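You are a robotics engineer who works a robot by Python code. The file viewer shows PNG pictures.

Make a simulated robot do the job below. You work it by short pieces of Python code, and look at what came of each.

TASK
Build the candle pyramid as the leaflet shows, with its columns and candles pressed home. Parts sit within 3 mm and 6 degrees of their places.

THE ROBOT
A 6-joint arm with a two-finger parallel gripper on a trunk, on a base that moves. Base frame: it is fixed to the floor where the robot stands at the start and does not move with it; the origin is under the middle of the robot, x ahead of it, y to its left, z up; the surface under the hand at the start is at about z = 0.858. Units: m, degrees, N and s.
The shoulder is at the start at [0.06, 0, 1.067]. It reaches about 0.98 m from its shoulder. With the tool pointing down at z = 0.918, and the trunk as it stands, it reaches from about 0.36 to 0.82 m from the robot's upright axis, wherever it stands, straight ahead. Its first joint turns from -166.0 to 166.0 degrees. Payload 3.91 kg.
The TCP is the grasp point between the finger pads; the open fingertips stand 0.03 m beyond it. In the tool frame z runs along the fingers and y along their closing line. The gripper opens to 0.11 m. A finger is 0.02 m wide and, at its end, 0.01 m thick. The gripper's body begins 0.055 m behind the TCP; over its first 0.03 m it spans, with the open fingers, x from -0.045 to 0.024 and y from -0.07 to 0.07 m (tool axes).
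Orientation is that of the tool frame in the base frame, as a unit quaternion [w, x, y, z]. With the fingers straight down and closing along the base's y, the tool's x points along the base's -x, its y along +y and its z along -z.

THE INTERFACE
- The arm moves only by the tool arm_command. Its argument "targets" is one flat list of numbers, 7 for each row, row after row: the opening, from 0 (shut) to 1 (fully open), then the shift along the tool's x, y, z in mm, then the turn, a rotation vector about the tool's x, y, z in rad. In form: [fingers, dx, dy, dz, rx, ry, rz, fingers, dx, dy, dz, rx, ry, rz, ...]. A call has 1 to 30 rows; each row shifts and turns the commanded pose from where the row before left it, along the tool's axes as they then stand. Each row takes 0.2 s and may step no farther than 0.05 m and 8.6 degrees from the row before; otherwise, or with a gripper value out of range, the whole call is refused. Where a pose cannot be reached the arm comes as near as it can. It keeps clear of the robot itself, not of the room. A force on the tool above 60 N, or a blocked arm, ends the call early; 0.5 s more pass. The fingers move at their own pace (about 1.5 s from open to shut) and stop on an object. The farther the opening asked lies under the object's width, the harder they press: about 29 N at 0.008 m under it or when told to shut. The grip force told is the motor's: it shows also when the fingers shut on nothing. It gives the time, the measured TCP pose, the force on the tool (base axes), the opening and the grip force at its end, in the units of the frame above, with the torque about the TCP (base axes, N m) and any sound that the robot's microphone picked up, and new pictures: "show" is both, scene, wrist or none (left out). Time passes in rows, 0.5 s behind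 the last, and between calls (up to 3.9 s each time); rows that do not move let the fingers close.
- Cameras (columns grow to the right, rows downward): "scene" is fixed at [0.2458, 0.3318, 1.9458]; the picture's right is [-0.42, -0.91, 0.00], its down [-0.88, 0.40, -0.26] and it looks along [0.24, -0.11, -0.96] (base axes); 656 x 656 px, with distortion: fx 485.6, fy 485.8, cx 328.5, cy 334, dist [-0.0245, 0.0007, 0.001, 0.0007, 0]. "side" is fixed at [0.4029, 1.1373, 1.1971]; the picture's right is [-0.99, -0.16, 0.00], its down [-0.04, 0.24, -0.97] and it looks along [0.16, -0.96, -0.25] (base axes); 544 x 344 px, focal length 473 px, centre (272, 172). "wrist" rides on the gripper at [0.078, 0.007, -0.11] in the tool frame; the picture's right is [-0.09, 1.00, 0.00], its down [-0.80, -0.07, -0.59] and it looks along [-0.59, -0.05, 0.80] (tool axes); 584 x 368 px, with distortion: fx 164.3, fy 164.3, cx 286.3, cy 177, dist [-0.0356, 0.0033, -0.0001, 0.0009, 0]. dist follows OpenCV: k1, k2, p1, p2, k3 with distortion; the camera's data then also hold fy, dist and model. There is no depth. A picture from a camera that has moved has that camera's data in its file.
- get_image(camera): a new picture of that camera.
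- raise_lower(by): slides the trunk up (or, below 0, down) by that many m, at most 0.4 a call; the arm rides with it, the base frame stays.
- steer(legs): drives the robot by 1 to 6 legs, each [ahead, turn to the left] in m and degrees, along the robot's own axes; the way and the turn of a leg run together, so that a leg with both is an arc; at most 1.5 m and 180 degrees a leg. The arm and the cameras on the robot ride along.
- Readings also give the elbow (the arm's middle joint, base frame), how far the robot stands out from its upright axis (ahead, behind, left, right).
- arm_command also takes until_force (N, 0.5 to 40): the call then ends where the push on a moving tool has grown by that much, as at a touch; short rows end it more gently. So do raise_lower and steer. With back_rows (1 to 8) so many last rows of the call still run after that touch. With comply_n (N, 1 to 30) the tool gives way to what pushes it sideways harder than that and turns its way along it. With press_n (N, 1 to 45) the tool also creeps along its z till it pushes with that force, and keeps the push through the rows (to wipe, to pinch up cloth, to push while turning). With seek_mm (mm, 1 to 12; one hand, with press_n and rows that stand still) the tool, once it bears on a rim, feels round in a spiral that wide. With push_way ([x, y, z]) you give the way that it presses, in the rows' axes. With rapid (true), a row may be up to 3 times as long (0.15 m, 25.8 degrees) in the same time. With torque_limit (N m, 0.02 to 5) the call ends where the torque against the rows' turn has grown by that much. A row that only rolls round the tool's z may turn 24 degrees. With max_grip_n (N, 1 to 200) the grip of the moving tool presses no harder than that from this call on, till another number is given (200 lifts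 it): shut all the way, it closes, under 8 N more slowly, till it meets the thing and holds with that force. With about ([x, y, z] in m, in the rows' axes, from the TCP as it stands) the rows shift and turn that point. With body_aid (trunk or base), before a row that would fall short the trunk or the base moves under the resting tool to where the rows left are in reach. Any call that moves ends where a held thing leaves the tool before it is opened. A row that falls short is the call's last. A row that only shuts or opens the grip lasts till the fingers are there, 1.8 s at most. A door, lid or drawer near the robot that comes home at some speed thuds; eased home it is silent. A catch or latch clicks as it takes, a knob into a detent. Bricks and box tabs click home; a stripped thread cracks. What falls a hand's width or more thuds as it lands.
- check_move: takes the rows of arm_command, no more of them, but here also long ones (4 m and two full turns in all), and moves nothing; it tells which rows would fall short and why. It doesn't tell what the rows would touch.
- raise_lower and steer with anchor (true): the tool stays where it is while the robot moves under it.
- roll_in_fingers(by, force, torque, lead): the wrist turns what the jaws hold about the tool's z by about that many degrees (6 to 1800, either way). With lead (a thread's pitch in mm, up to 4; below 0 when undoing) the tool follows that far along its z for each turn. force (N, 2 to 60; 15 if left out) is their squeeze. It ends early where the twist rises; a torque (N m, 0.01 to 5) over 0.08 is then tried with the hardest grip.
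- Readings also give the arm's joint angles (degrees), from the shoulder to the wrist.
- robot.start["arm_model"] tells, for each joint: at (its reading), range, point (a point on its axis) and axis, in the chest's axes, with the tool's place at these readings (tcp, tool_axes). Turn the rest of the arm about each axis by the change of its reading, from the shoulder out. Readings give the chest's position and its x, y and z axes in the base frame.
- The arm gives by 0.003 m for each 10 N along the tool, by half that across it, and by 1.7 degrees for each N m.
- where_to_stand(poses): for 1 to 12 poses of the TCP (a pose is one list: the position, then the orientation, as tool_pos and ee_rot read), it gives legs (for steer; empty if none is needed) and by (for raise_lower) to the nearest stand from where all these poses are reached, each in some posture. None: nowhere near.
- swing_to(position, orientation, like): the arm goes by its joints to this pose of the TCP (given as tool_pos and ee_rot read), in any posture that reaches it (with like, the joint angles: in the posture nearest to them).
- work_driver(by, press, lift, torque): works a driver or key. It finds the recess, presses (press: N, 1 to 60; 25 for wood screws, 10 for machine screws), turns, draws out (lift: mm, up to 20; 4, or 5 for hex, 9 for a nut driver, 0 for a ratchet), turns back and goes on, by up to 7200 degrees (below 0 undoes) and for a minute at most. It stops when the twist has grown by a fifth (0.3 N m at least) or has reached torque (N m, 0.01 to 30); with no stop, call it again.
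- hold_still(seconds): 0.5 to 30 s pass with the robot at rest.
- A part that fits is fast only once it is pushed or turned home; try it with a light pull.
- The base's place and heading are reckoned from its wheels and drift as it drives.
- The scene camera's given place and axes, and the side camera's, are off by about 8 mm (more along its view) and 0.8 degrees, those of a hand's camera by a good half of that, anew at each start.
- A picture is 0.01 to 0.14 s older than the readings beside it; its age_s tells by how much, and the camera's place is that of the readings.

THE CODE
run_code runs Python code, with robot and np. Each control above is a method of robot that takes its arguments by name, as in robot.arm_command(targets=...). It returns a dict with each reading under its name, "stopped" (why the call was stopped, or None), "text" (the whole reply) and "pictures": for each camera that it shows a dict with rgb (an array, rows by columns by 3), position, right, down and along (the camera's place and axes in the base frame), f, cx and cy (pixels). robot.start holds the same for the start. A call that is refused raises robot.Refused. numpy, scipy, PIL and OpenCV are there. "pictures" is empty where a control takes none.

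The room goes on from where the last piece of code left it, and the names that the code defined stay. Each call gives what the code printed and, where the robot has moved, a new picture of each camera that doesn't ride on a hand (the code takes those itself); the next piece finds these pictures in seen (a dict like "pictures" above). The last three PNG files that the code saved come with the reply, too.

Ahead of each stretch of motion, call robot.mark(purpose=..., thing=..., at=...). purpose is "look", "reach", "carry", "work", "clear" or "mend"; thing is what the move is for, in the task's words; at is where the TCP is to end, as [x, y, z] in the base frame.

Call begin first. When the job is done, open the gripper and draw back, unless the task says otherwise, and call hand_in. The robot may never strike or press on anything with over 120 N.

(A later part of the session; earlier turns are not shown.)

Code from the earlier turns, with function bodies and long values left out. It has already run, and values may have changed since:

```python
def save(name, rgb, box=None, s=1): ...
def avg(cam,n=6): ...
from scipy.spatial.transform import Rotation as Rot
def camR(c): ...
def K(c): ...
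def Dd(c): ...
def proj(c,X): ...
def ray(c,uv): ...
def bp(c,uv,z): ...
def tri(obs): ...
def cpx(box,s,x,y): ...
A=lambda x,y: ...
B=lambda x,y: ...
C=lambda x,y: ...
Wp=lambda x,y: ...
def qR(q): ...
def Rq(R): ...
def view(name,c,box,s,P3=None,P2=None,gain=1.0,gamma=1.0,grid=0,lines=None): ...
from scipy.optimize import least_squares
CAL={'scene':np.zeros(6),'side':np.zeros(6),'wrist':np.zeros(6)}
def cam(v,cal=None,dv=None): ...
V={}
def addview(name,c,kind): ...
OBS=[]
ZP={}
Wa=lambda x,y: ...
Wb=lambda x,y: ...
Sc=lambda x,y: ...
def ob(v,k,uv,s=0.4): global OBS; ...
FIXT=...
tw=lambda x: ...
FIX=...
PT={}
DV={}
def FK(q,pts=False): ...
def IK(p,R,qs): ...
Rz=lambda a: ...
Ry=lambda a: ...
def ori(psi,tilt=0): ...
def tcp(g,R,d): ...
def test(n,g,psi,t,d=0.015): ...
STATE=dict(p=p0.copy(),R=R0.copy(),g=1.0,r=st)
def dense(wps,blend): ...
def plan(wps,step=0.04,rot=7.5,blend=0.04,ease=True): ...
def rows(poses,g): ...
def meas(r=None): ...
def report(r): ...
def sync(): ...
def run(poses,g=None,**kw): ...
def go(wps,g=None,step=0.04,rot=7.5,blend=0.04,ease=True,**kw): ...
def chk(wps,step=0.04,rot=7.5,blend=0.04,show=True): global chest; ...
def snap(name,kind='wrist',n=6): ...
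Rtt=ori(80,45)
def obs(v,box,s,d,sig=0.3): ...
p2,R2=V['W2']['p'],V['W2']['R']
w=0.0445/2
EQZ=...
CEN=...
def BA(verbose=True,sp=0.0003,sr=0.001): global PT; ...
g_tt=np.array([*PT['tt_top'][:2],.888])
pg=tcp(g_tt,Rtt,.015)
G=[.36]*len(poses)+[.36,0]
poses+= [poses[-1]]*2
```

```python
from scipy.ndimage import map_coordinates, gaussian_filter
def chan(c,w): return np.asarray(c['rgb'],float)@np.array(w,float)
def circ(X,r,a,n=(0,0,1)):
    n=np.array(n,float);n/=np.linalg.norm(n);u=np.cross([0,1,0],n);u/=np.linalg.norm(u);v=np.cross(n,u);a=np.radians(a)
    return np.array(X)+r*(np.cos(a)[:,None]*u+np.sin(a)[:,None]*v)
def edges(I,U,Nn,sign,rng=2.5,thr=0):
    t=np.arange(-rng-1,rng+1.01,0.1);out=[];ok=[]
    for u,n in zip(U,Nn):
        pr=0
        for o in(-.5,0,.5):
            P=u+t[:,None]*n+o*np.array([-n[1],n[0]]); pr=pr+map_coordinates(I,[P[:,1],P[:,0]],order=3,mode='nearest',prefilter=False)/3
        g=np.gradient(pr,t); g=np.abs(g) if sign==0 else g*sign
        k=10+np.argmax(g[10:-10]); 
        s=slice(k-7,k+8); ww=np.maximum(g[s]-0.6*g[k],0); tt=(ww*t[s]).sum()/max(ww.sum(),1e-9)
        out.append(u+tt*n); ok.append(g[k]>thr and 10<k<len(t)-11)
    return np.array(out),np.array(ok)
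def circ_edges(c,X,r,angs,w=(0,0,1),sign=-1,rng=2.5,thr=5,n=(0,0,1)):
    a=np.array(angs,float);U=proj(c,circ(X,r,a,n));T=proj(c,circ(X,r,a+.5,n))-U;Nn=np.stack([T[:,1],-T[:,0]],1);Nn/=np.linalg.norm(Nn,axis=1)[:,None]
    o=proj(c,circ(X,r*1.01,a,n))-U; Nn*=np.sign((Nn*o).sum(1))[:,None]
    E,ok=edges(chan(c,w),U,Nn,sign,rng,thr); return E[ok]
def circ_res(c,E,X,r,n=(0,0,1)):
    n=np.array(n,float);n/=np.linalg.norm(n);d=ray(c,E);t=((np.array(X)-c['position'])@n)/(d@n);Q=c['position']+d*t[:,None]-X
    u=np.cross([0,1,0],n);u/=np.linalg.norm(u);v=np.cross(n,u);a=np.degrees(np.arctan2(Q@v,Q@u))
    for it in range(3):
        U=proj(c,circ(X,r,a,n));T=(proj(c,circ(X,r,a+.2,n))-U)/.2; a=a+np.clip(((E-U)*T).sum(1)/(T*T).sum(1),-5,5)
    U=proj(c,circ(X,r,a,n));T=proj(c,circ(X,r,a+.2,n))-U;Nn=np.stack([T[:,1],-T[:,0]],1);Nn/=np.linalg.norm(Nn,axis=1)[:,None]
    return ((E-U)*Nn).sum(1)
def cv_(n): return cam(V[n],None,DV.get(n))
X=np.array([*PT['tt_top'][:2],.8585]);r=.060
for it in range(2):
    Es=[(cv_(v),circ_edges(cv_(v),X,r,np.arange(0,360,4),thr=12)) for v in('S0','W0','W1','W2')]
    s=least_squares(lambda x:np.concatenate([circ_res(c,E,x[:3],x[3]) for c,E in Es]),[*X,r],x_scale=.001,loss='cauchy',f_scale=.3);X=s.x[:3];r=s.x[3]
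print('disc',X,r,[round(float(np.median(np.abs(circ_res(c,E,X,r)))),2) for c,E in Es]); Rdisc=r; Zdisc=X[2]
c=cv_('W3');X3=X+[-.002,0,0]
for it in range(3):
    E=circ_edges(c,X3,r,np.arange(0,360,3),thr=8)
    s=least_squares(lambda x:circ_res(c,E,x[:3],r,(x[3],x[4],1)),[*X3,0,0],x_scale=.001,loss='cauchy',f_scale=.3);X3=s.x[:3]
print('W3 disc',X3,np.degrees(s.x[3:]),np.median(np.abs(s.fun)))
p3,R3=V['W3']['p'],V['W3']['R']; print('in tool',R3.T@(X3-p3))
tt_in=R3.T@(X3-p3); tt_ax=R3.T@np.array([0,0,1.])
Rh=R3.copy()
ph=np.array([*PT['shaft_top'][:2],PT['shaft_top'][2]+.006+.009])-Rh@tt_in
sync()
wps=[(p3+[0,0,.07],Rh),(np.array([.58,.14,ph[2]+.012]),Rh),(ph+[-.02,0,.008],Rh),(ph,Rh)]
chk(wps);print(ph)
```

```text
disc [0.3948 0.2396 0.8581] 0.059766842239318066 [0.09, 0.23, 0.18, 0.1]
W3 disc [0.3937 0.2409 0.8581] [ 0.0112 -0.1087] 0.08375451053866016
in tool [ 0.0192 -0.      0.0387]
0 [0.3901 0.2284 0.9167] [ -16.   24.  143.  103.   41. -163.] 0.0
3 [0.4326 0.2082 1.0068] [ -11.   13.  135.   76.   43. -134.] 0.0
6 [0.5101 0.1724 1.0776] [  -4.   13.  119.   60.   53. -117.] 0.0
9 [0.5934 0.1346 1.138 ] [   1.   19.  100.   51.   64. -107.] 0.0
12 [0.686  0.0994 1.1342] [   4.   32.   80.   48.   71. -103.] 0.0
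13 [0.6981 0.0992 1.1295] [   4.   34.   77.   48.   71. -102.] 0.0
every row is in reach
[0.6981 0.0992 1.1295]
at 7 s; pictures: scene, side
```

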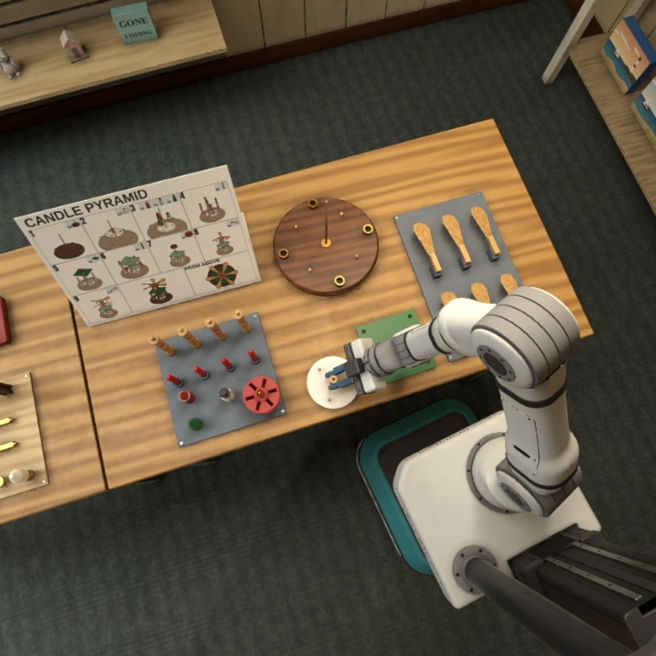

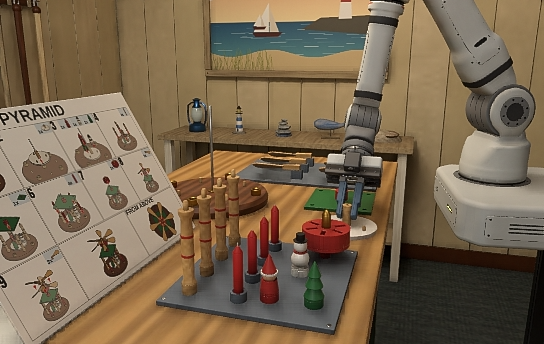

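```python
robot.mark(purpose='carry',thing='turntable',at=[ph[0],ph[1],0.926])
go(wps,g=0)
snap('W4');snap('S4','scene');snap('D4','side')
p4,R4=V['W4']['p'],V['W4']['R'];Xd=p4+R4@tt_in;print(Xd,PT['shaft_top'])
L=[circ(Xd,Rdisc,np.arange(0,361,10)),np.linspace(PT['shaft_top'],PT['shaft_bot'],10)]
view('a.png',cam(V['W4']),(150,0,430,210),5,[PT['shaft_top']],grid=10,gamma=.8,lines=L)
view('b.png',cam(V['D4']),(170,60,260,140),12,[PT['shaft_top']],grid=10,gamma=.8,lines=L)
view('c.png',cam(V['S4']),(280,150,390,260),10,[PT['shaft_top']],grid=10,gamma=.8,lines=L)
```

```text
t 9.9 stop None pos [0.6982 0.0997 1.128 ] err mm [ 0.1  0.5 -1.5] rot [ 0.14  0.18 -0.15] F [-0.6, -0.8, -0.3] T [-0.02, -0.01, -0.01] w 0.0171 29.8 q [4.1, 34.5, 0.0, 77.3, 48.1, 70.9, -102.1]
   >> joints allow a turn about the tool's z of: [270.0, -70.0]
[0.7014 0.1116 1.0864] [0.7005 0.1127 1.0735]
at 10 s; pictures: scene, side, a.png, b.png, c.png
```

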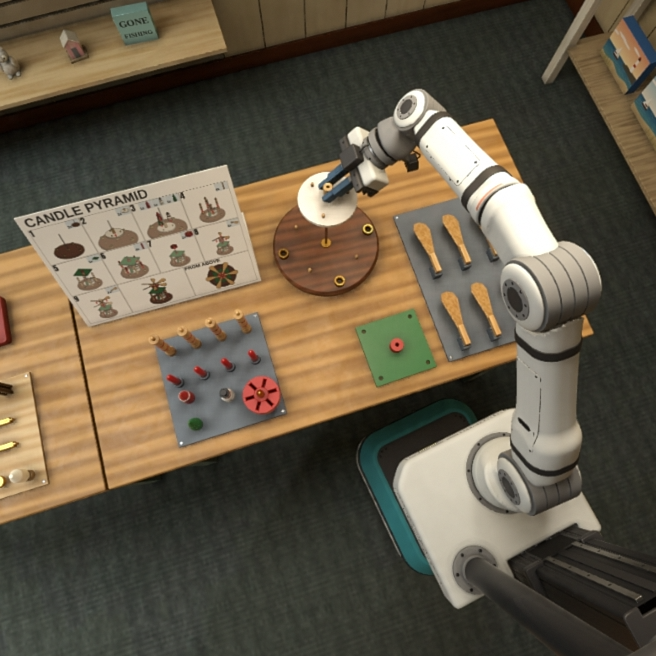

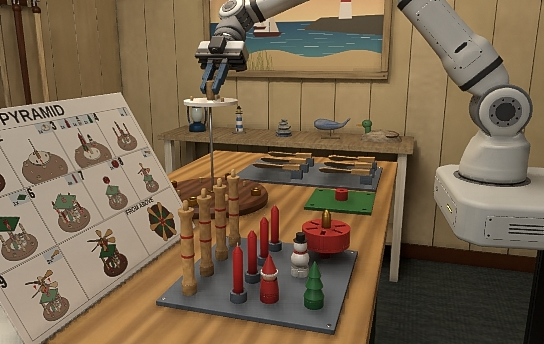

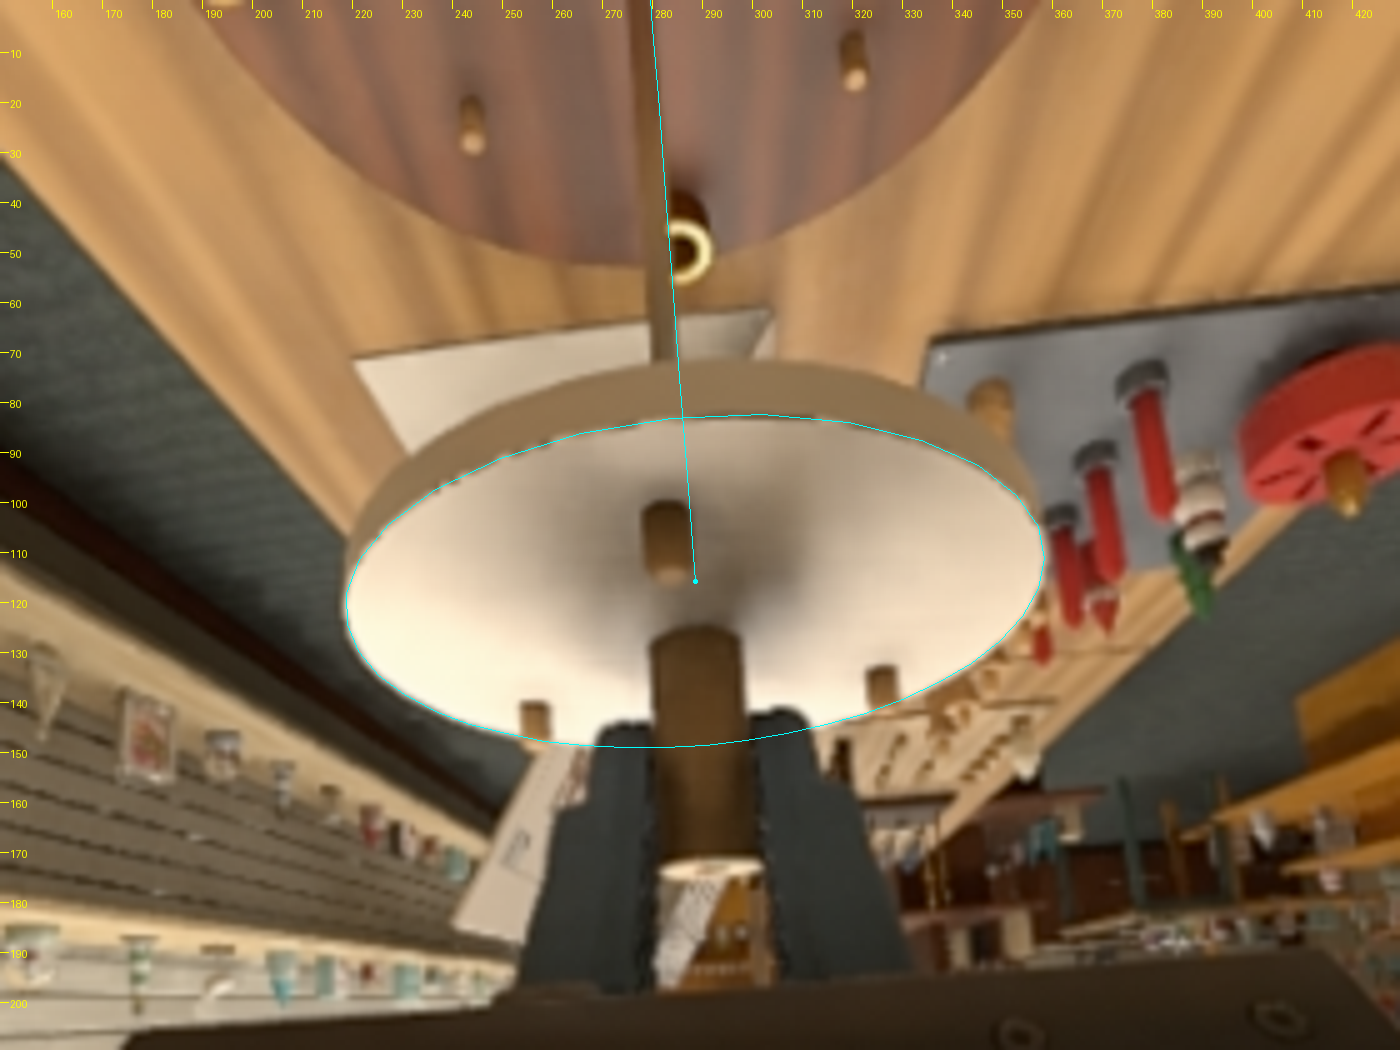

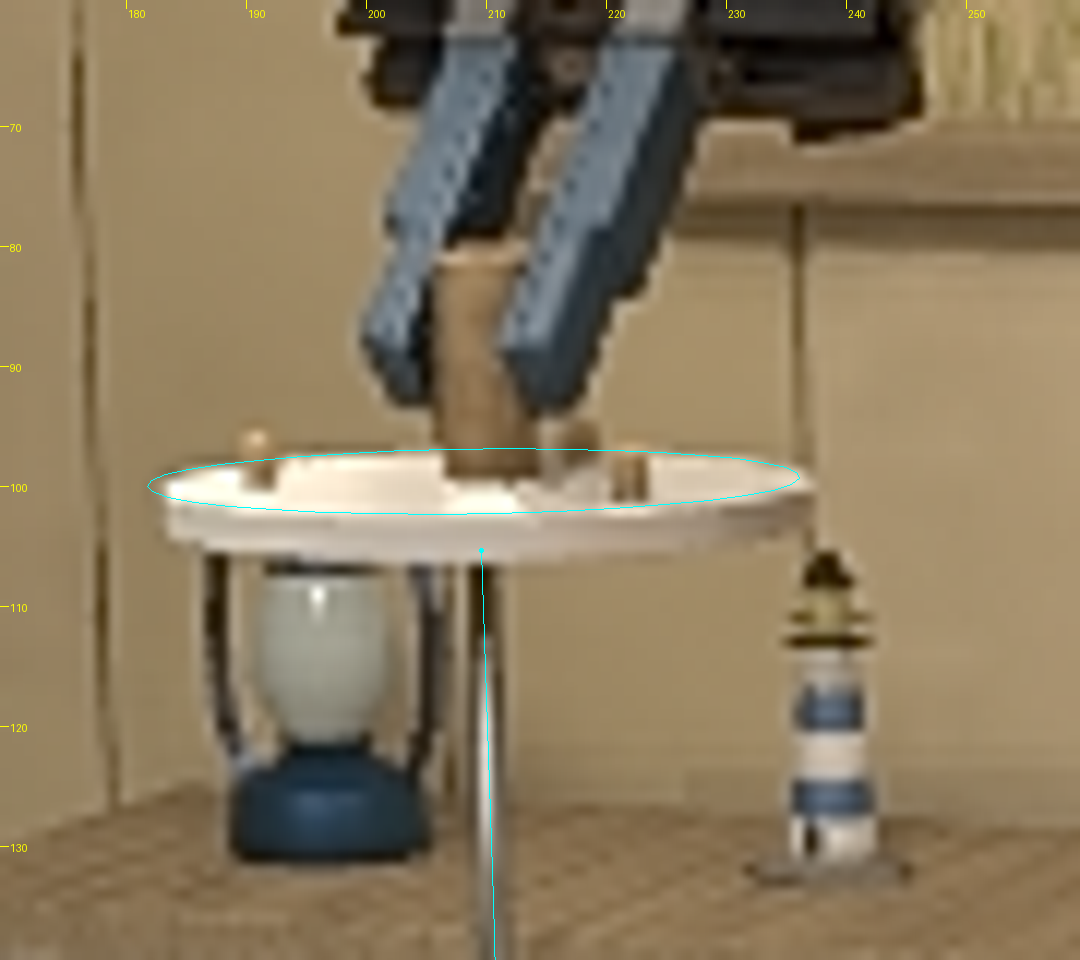

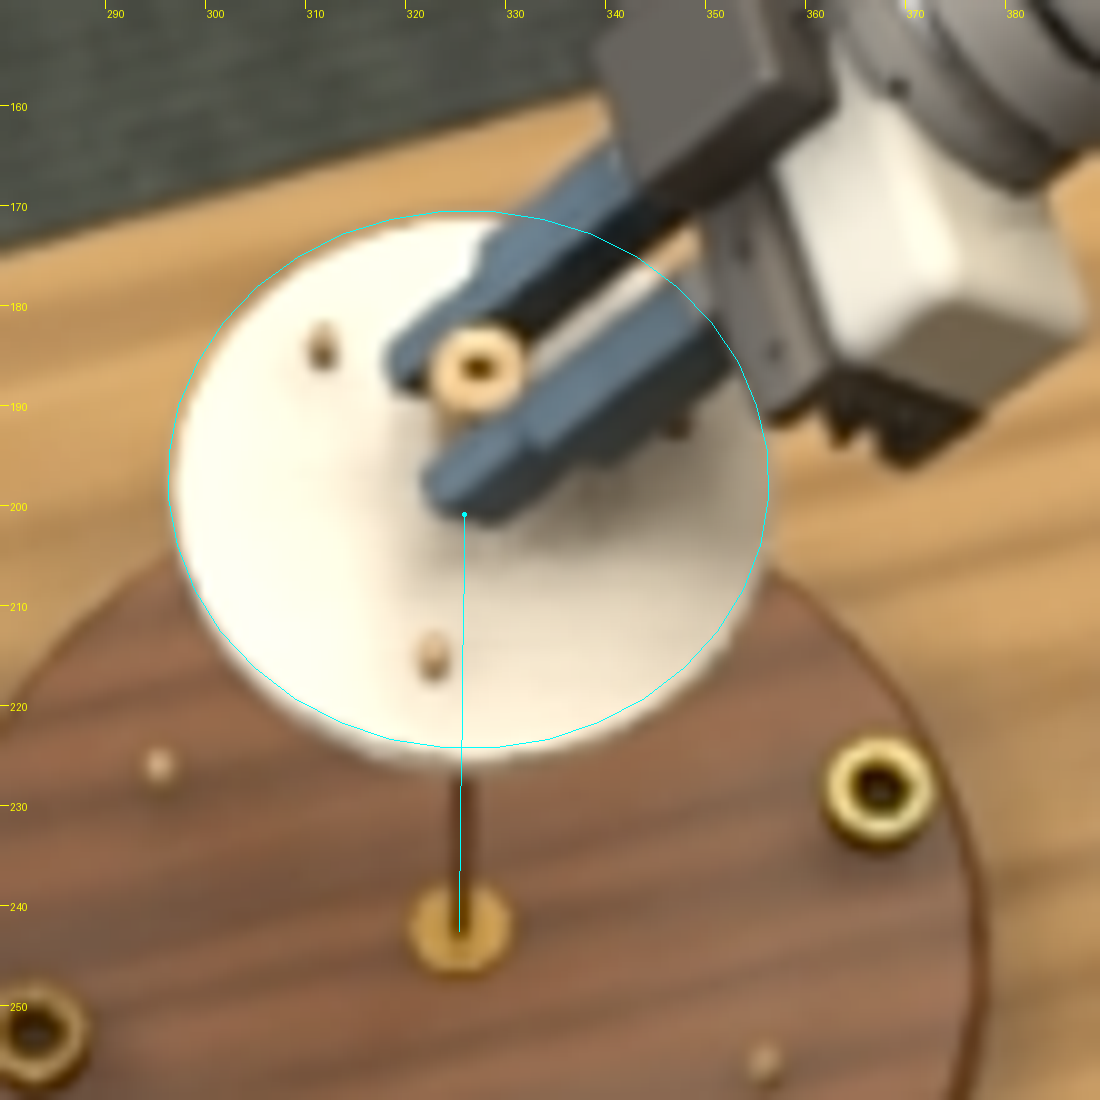

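```python
LIN=[]
def vline_res(c,X,uv):
    d=ray(c,uv)[0]; n=np.array([-d[1],d[0]]); h=np.linalg.norm(n); n/=h; D=X[:2]-c['position'][:2]
    return (D@n)/(np.linalg.norm(D)/h)*c['f']
import inspect
def BA(verbose=True,sp=0.0003,sr=0.001):
    global PT
    from collections import Counter
    cnt=Counter([o[1] for o in OBS]+[o[1] for o in LIN])
    names=sorted({o[1] for o in OBS if cnt[o[1]]>=2 or o[1] in ZP})
    obs_=[o for o in OBS if o[1] in names]
    wv=sorted({o[0] for o in obs_+LIN if V[o[0]]['kind']=='wrist'})
    X0=[]
    for n in names:
        oo=[(cam(V[o[0]]),o[2]) for o in obs_ if o[1]==n]
        X0.append(PT[n] if n in PT else tri(oo)[0] if len(oo)>1 else bp(oo[0][0],oo[0][1],ZP[n][0])[0])
    ix={n:i for i,n in enumerate(names)}
    byv={}
    for o in obs_: byv.setdefault(o[0],[]).append(o)
    byv={v:(np.array([ix[o[1]] for o in L]),np.array([o[2] for o in L]),np.array([o[3] for o in L]),[o[1] for o in L]) for v,L in byv.items()}
    nw=len(wv)
    def unpack(x): return {'scene':x[:6],'side':x[6:12],'wrist':x[12:18]},{v:x[18+6*i:24+6*i] for i,v in enumerate(wv)},x[18+6*nw:].reshape(-1,3)
    pri=np.r_[[.009]*3,[.014]*3,[.009]*3,[.014]*3,[.005]*3,[.008]*3,np.tile([sp]*3+[sr]*3,nw)]
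    allv=set(byv)|set(wv)
    def res(x,parts=False):
        cal,dv,X=unpack(x); r=[]; cs={v:cam(V[v],cal,dv.get(v)) for v in allv}
        for v,(I,U,S,_) in byv.items(): r.append(((proj(cs[v],X[I])-U)/S[:,None]).ravel())
        rf=[(proj(cs[v],Xw)[0]-uv)/s for v,Xw,uv,s in FIX]; r+=rf
        c=cam(dict(V['W0'],R=np.eye(3),p=np.zeros(3)),cal)
        rt=((proj(c,[f[0] for f in FIXT])-[f[1] for f in FIXT])/np.array([f[2] for f in FIXT])[:,None]).ravel(); r.append(rt)
        rl=[]
        for v,n,uv,s,z in LIN:
            a,b=proj(cs[v],[[*X[ix[n],:2],z-.004],[*X[ix[n],:2],z+.004]]); t=(b-a)/np.linalg.norm(b-a); rl.append(((uv-a)@[t[1],-t[0]])/s)
        r.append(rl)
        if parts: return np.round(np.ravel(rf),1),np.round(rt,1),np.round(rl,1)
        r.append([(X[ix[n],2]-z)/s for n,(z,s) in ZP.items() if n in ix])
        for G in EQZ:
            z=X[[ix[n] for n in G if n in ix],2]; r.append((z-z.mean())/.0003)
        for a,b,s in CEN:
            if all(n in ix for n in a+b): r.append((X[[ix[n] for n in a],:2].mean(0)-X[[ix[n] for n in b],:2].mean(0))/s)
        r.append(x[:18+6*nw]/pri)
        return np.concatenate(r)
    x0=np.r_[CAL['scene'],CAL['side'],CAL['wrist'],np.ravel([DV.get(v,np.zeros(6)) for v in wv]),np.ravel(X0)]
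    s=least_squares(res,x0,x_scale=0.001,loss='soft_l1',f_scale=2,max_nfev=10)
    cal,dv,X=unpack(s.x); CAL.update({k:v.copy() for k,v in cal.items()}); DV.update(dv); PT={n:X[ix[n]] for n in names}
    cov=np.linalg.inv(s.jac.T@s.jac); sd=np.sqrt(np.diag(cov))
    print('rms',np.sqrt(np.mean(s.fun**2)),'fix',*res(s.x,True))
    for i,k in enumerate(['scene','side','wrist']): print(k,np.round(cal[k][:3]*1e3,1),np.round(np.degrees(cal[k][3:]),2),'sd',np.round(sd[6*i:6*i+3]*1e3,1),np.round(np.degrees(sd[6*i+3:6*i+6]),2))
    for v,(I,U,S,N) in byv.items():
        e=proj(cam(V[v],cal,dv.get(v)),X[I])-U
        print(v,len(I),'rms %.2f'%np.sqrt((e**2).mean()),[(n,np.round(a,1).tolist()) for n,a,ss in zip(N,e,S) if np.abs(a).max()>2.5*ss], (np.round(dv[v][:3]*1e3,1).tolist(),np.round(np.degrees(dv[v][3:]),2).tolist()) if v in dv else '')
    for n in names:
        if verbose is True or (verbose and n.startswith(tuple(verbose))): print(n,PT[n],np.round(sd[18+6*nw+3*ix[n]:][:3]*1e3,1))
def lin(v,n,uv,s=0.3):
    c=cam(V[v]); d=ray(c,uv)[0]; t=np.linalg.norm(PT[n][:2]-c['position'][:2])/np.linalg.norm(d[:2]); LIN.append((v,n,np.array(uv,float),s,c['position'][2]+t*d[2]))
obs('W4',(150,0),5,dict(pegBL=(473,143),pegFL=(855,79),cupleft=(682,252),scrC=(941,357),hubtop=(1350,508),treetop=(1206,619),cand4=(1165,515)),0.35)
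# shaft centre line in W4 by profile
I=chan(V['W4'],(1,1,1))
for y in (60,66): print(y,np.round(I[y,276:289]))
for y in (4,12): print(y,np.round(I[y,272:284]))
# disc in the scene and side cameras
Xs=Xd+[-.002,0,0]; cs4=cam(V['S4'])
for it in range(3):
    E=circ_edges(cs4,Xs,Rdisc,np.r_[np.arange(10,250,3)],thr=10)
    s=least_squares(lambda x:circ_res(cs4,E,[x[0],x[1],Xd[2]],x[2]),[*Xs[:2],Rdisc],x_scale=.001,loss='cauchy',f_scale=.2);Xs=np.array([*s.x[:2],Xd[2]])
print('scene disc',s.x,np.median(np.abs(s.fun)))
view('a.png',cam(V['W4']),(200,0,350,80),10,None,grid=10,gamma=.7)
```

```text
60 [307. 306. 298. 203. 179. 190. 198. 204. 211. 223. 226. 221. 222.]
66 [512. 518. 519. 443. 224. 172. 189. 192. 215. 326. 432. 438. 426.]
4 [280. 288. 289. 237. 162. 159. 165. 160. 191. 270. 298. 304.]
12 [276. 282. 289. 268. 188. 159. 169. 174. 181. 232. 288. 301.]
scene disc [0.6986 0.1116 0.0596] 0.09836617727905457
at 10 s; pictures: a.png
```

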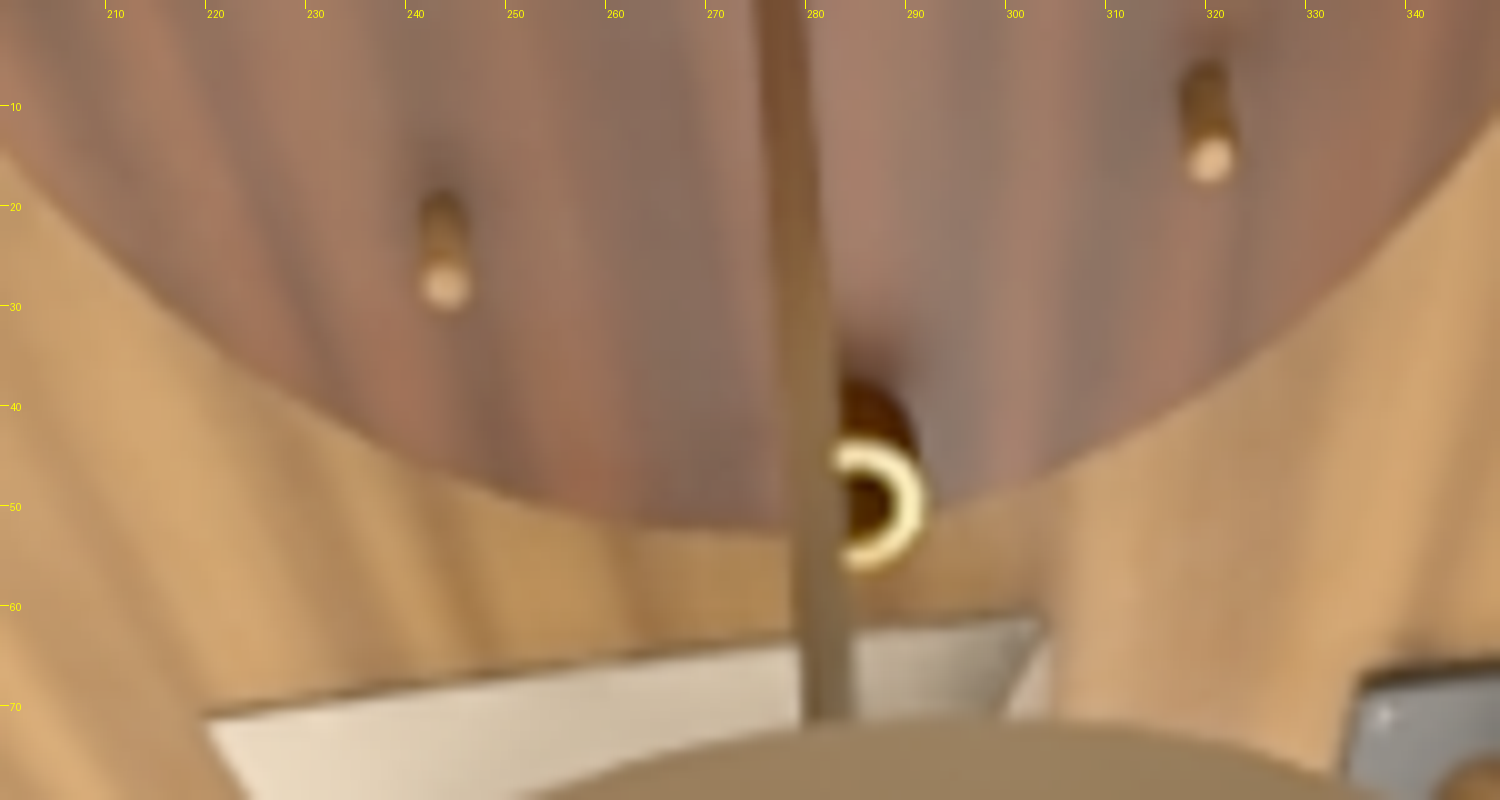

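```python
lin('W4','shaft_top',(282.2,66),.15);lin('W4','shaft_top',(277.8,4),.2)
obs('W4',(200,0),10,dict(pegBL=(447,286),pegFL=(1210,160),cupleft=(857,505),scrC=(1386,716)),0.3)
FIX.append(('S0',Xd.copy(),proj(cs4,Xs)[0],.2))
FIX.append(('S0',Xd+R4@tt_ax*0.042,np.array([327.4,186.3]),.3))
FIX.append(('D0',Xd.copy(),proj(cam(V['D4']),Xd)[0]+[1.25,.5],.25))
BA(['shaft','peg','cup','tt','roof','hub'])
print(Xd, p4+DV['W4'][:3]+Rot.from_rotvec(DV['W4'][3:]).as_matrix()@R4@tt_in)
```

```text
rms 0.7555098836388405 fix [ 0.2  0.7 -0.1  0.6 -0.4  1.  -0.7  1.7  2.5 -0.7  0.3  0.2 -0.1 -1.7  1.9 -0.2 -0.2  0.4 -1.4 -0.7 -0.8 -2.8 -1.5 -0.5 -3.  -1.1] [ 0.6 -2.   1.3  0.1 -1.6 -1.3 -1.8  0.3] [-1.1  0.5]
scene [6.3 0.6 9.7] [-0.23  1.2  -0.6 ] sd [2.8 2.6 1.4] [0.13 0.15 0.09]
side [-4.1 -2.7 -4.8] [ 0.13 -0.04 -0.32] sd [1.6 1.9 1.6] [0.08 0.09 0.08]
wrist [-3.3 -4.5 -1.5] [-0.21 -0.56  0.29] sd [0.5 0.4 0.5] [0.07 0.1  0.07]
S0 37 rms 0.28 [] 
D0 31 rms 0.37 [] 
W0 21 rms 0.26 [] ([-0.1, 0.0, 0.3], [0.03, 0.03, -0.01])
W1 21 rms 0.18 [] ([0.7, 0.0, -0.1], [-0.01, -0.08, -0.01])
W2 11 rms 0.16 [] ([0.1, -0.1, 0.1], [0.01, -0.03, -0.0])
W4 7 rms 0.30 [] ([-1.1, -0.1, 0.0], [-0.02, 0.06, 0.04])
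cupback [0.8055 0.0988 0.8892] [0.8 0.8 0.7]
cupfront [0.5974 0.1274 0.8894] [0.6 0.6 0.6]
cupleft [0.7154 0.2179 0.8893] [0.6 0.7 0.6]
cupright [0.6877 0.0082 0.8893] [0.7 0.7 0.7]
hubtop [0.4271 0.3949 0.9401] [0.6 0.9 0.6]
pegBL [0.7664 0.1626 0.8889] [0.7 0.7 0.6]
pegBR [0.7512 0.0477 0.8889] [0.7 0.7 0.6]
pegFL [0.6519 0.1784 0.8887] [0.5 0.6 0.6]
pegFR [0.6367 0.0636 0.8889] [0.6 0.6 0.6]
roof_top [0.4051 0.0735 0.8805] [0.4 0.4 0.8]
shaft_bot [0.7016 0.1131 0.8771] [0.5 0.5 1.1]
shaft_top [0.7018 0.113  1.0739] [0.5 0.6 0.9]
tt_top [0.3951 0.2398 0.9001] [0.4 0.6 0.5]
[0.7014 0.1116 1.0864] [0.7003 0.1116 1.0865]
at 10 s; pictures: none, as the robot has not moved
```

```python
sync()
pa=STATE['p']+[.0016,.0012,-.004]; Ra=STATE['R']
poses=[(pa,Ra)]+[(pa+[0,0,-.004*k],Ra) for k in range(1,7)]
run(poses,0,until_force=3)
```

```text
t 11.4 stop stopped in row 5: the force on the tool changed by as much as was asked; the commanded pose now lies on the row's line, as far along as the tool got pos [0.7011 0.0995 1.1151] err mm [ 1.3 -1.4 15.1] rot [0.09 0.22 0.1 ] F [-0.2, -0.2, -0.6] T [-0.02, 0.02, 0.02] w 0.0171 29.2 q [4.0, 35.6, 0.0, 77.4, 48.5, 70.3, -102.9]
   >> joints allow a turn about the tool's z of: [270.0, -70.0] | stopped in row 5: the force on the tool changed by as much as was asked; the commanded pose now lies on the row's line, as far along as the tool got
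at 11 s; pictures: scene, side
```

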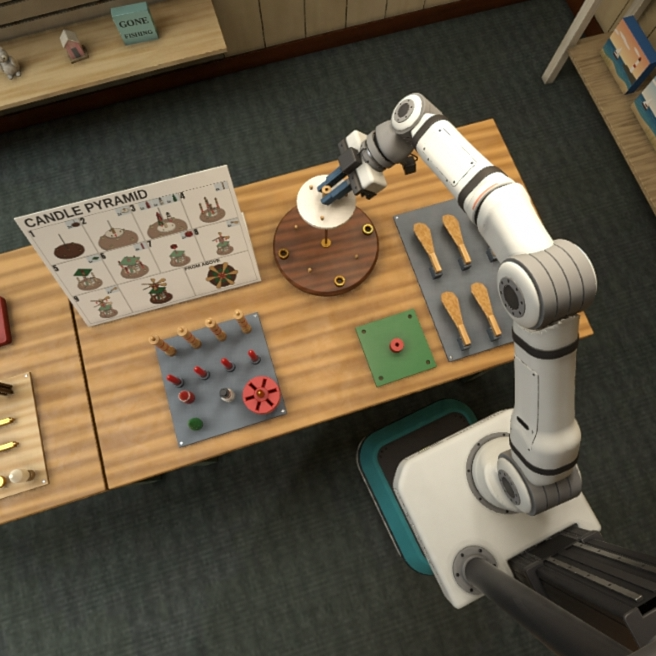

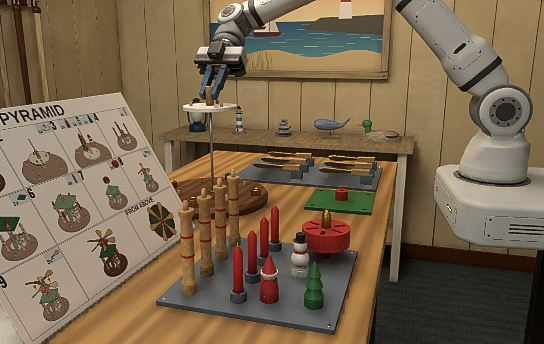

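```python
print(STATE['r']['text'])
snap('W5');snap('S5','scene');snap('D5','side')
def disc_in_tool(v):
    c=cam(dict(V[v],R=np.eye(3),p=np.zeros(3))); X=tt_in.copy(); Rt=R3.copy()
    c=cam(dict(V[v],R=R3,p=p3)); X=p3+R3@tt_in; n=(0,0,1)
    for it in range(4):
        E=circ_edges(c,X,Rdisc,np.arange(0,360,3),thr=8,n=n,rng=3)
        s=least_squares(lambda x:circ_res(c,E,x[:3],Rdisc,(x[3],x[4],1)),[*X,*n[:2]],x_scale=.001,loss='cauchy',f_scale=.3);X=s.x[:3];n=(*s.x[3:],1)
    print(v,R3.T@(X-p3),np.degrees(s.x[3:]),np.median(np.abs(s.fun))); return R3.T@(X-p3),R3.T@np.array(n)
disc_in_tool('W4');a,b=disc_in_tool('W5')
p5,R5=V['W5']['p'],V['W5']['R'];Xd5=p5+R5@a;print(Xd5)
cs5=cam(V['S5']);Xs=Xd5.copy()
for it in range(3):
    E=circ_edges(cs5,Xs,Rdisc,np.r_[np.arange(10,250,3)],thr=10)
    s=least_squares(lambda x:circ_res(cs5,E,[x[0],x[1],Xd5[2]],x[2]),[*Xs[:2],Rdisc],x_scale=.001,loss='cauchy',f_scale=.2);Xs=np.array([*s.x[:2],Xd5[2]])
print('scene disc',s.x, 'shaft in scene',bp(cs5,B(332,106),1.0735))
L=[circ(Xd5,Rdisc,np.arange(0,361,10),R5@b),np.linspace(PT['shaft_top'],PT['shaft_bot'],10),np.linspace(Xd5,Xd5-R5@b*.1,5)]
view('a.png',cam(V['W5']),(150,0,430,210),5,[PT['shaft_top']],grid=10,gamma=.8,lines=L)
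view('b.png',cam(V['D5']),(170,60,260,140),12,[PT['shaft_top']],grid=10,gamma=.8,lines=L)
```

```text
time_s: 11.4
tool_pos: [0.7011, 0.0995, 1.1151]
ee_rot: [0.292, -0.595, 0.706, 0.249]
wrist_force: [-0.2, -0.2, -0.6]
ft_torque: [-0.02, 0.02, 0.02]
grip_width: 0.0171
gripper_force: 29.2
joint angles: [4.0, 35.6, 0.0, 77.4, 48.5, 70.3, -102.9]
elbow: [0.3215, -0.0178, 1.3713]
joints allow a turn about the tool's z of: [270.0, -70.0]
trunk travel left (down, up): [-0.492, 0.118]
robot x, y, heading: [0.0025, 0.0007, -0.2]
stands out: [0.753, 0.26, 0.263, 0.263]
chest position: [0.0001, -0.0005, 1.0661]
chest axes: [[1.0, 0.0, -0.0002], [0.0, 1.0, 0.0], [0.0002, 0.0, 1.0]]
stopped in row 5: the force on the tool changed by as much as was asked; the commanded pose now lies on the row's line, as far along as the tool got
W4 [0.019 0.    0.038] [0.0402 0.0396] 0.10615630159735513
W5 [0.0189 0.0001 0.0381] [ 0.0484 -0.0476] 0.10800505495950258
[0.704  0.1105 1.0744]
scene disc [0.7024 0.1133 0.0597] shaft in scene [[0.7025 0.113  1.0735]]
at 11 s; pictures: a.png, b.png
```

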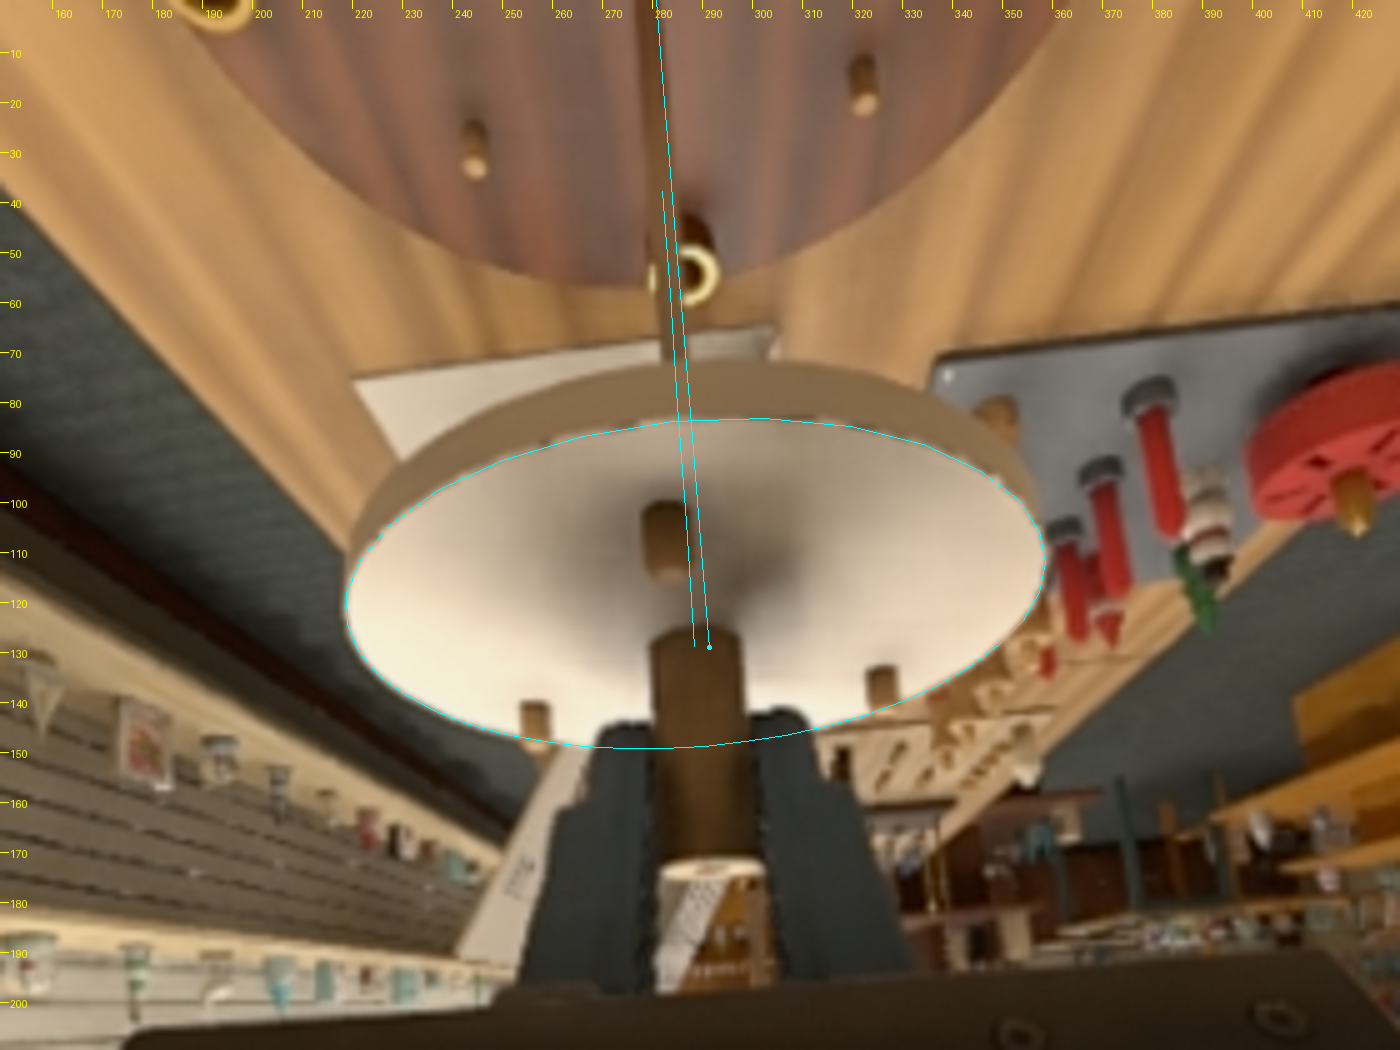

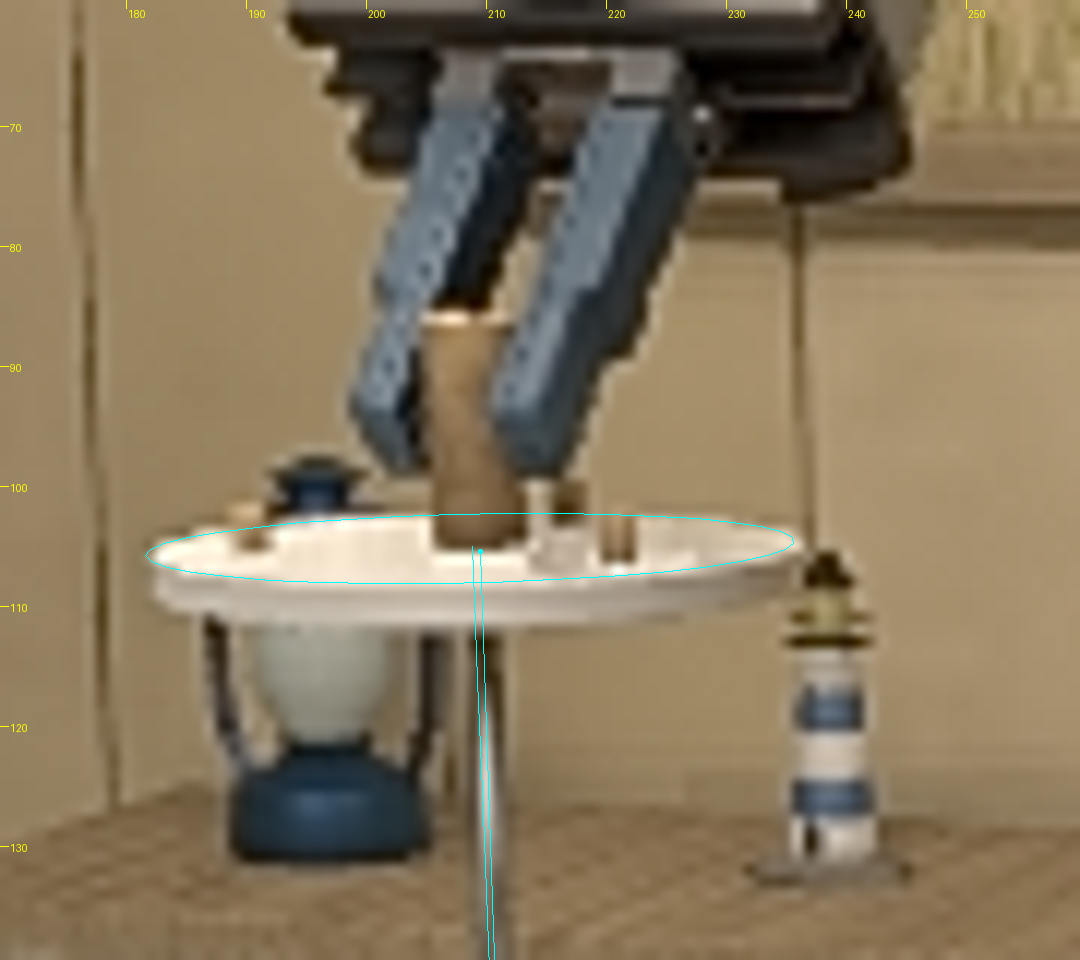

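```python
LOG=[]
pa,Ra=STATE['p'].copy(),STATE['R'].copy()
dz=np.cumsum([.003,.005,.007,.009,.011]+[.013]*9+[.011,.008])
print(dz[-1])
r=run([(pa-[0,0,d],Ra) for d in dz],0,comply_n=2)
```

```text
0.17100000000000004
t 15.0 stop None pos [0.7006 0.1016 0.9453] err mm [-0.5  2.1  1.2] rot [-0.11 -0.1   0.05] F [-0.9, -0.5, 0.2] T [0.02, 0.0, 0.02] w 0.0171 29.0 q [4.0, 47.2, 0.0, 85.0, 55.9, 58.4, -119.8]
   >> joints allow a turn about the tool's z of: [290.0, -50.0]
at 15 s; pictures: scene, side
```

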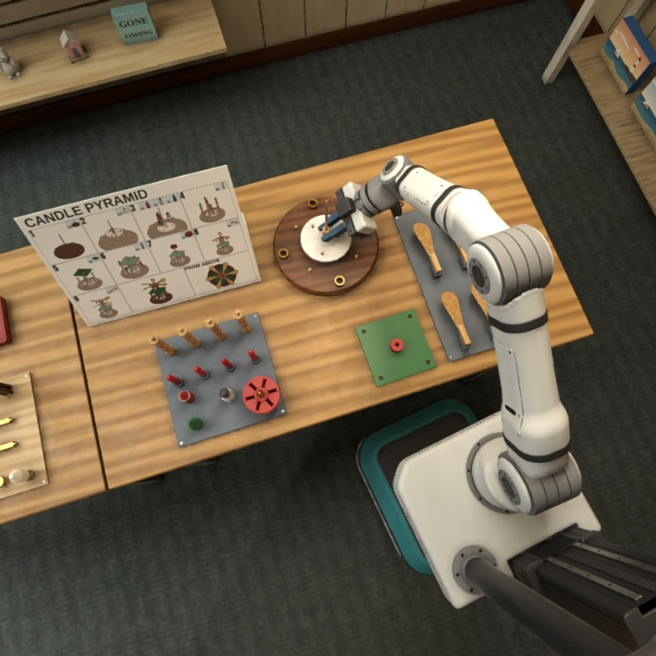

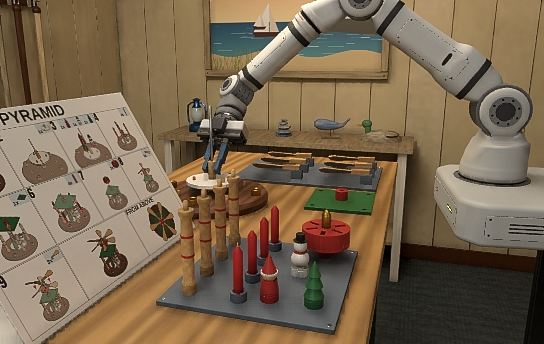

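```python
pa,Ra=STATE['p'].copy(),STATE['R'].copy()
r=run([(pa-[0,0,.004*k],Ra) for k in range(1,9)],0,until_force=4)
snap('W6');snap('S6','scene');snap('D6','side')
a,b=disc_in_tool('W6'); print(V['W6']['p']+V['W6']['R']@a)
N=[n for n in PT if n.startswith(('peg','cup','scr','cand','col','hub','snow','tree'))]
view('a.png',cam(V['W6']),(100,0,520,210),4,[PT[n] for n in N],grid=10,gamma=.7)
view('b.png',cam(V['D6']),(165,140,275,225),12,None,grid=10,gamma=.8)
```

```text
t 16.0 stop stopped in row 3: the force on the tool changed by as much as was asked; the commanded pose now lies on the row's line, as far along as the tool got pos [0.7018 0.1006 0.9427] err mm [ 1.2 -1.  29.4] rot [0. 0. 0.] F [-1.9, -0.2, 0.3] T [-0.01, -0.01, 0.05] w 0.0171 29.7 q [4.0, 47.4, 0.0, 85.1, 56.0, 58.2, -120.1]
   >> joints allow a turn about the tool's z of: [290.0, -50.0] | stopped in row 3: the force on the tool changed by as much as was asked; the commanded pose now lies on the row's line, as far along as the tool got
W6 [0.019  0.0001 0.0381] [-0.0349  0.0336] 0.09616280897034174
[0.7022 0.1125 0.9016]
at 16 s; pictures: scene, side, a.png, b.png
```

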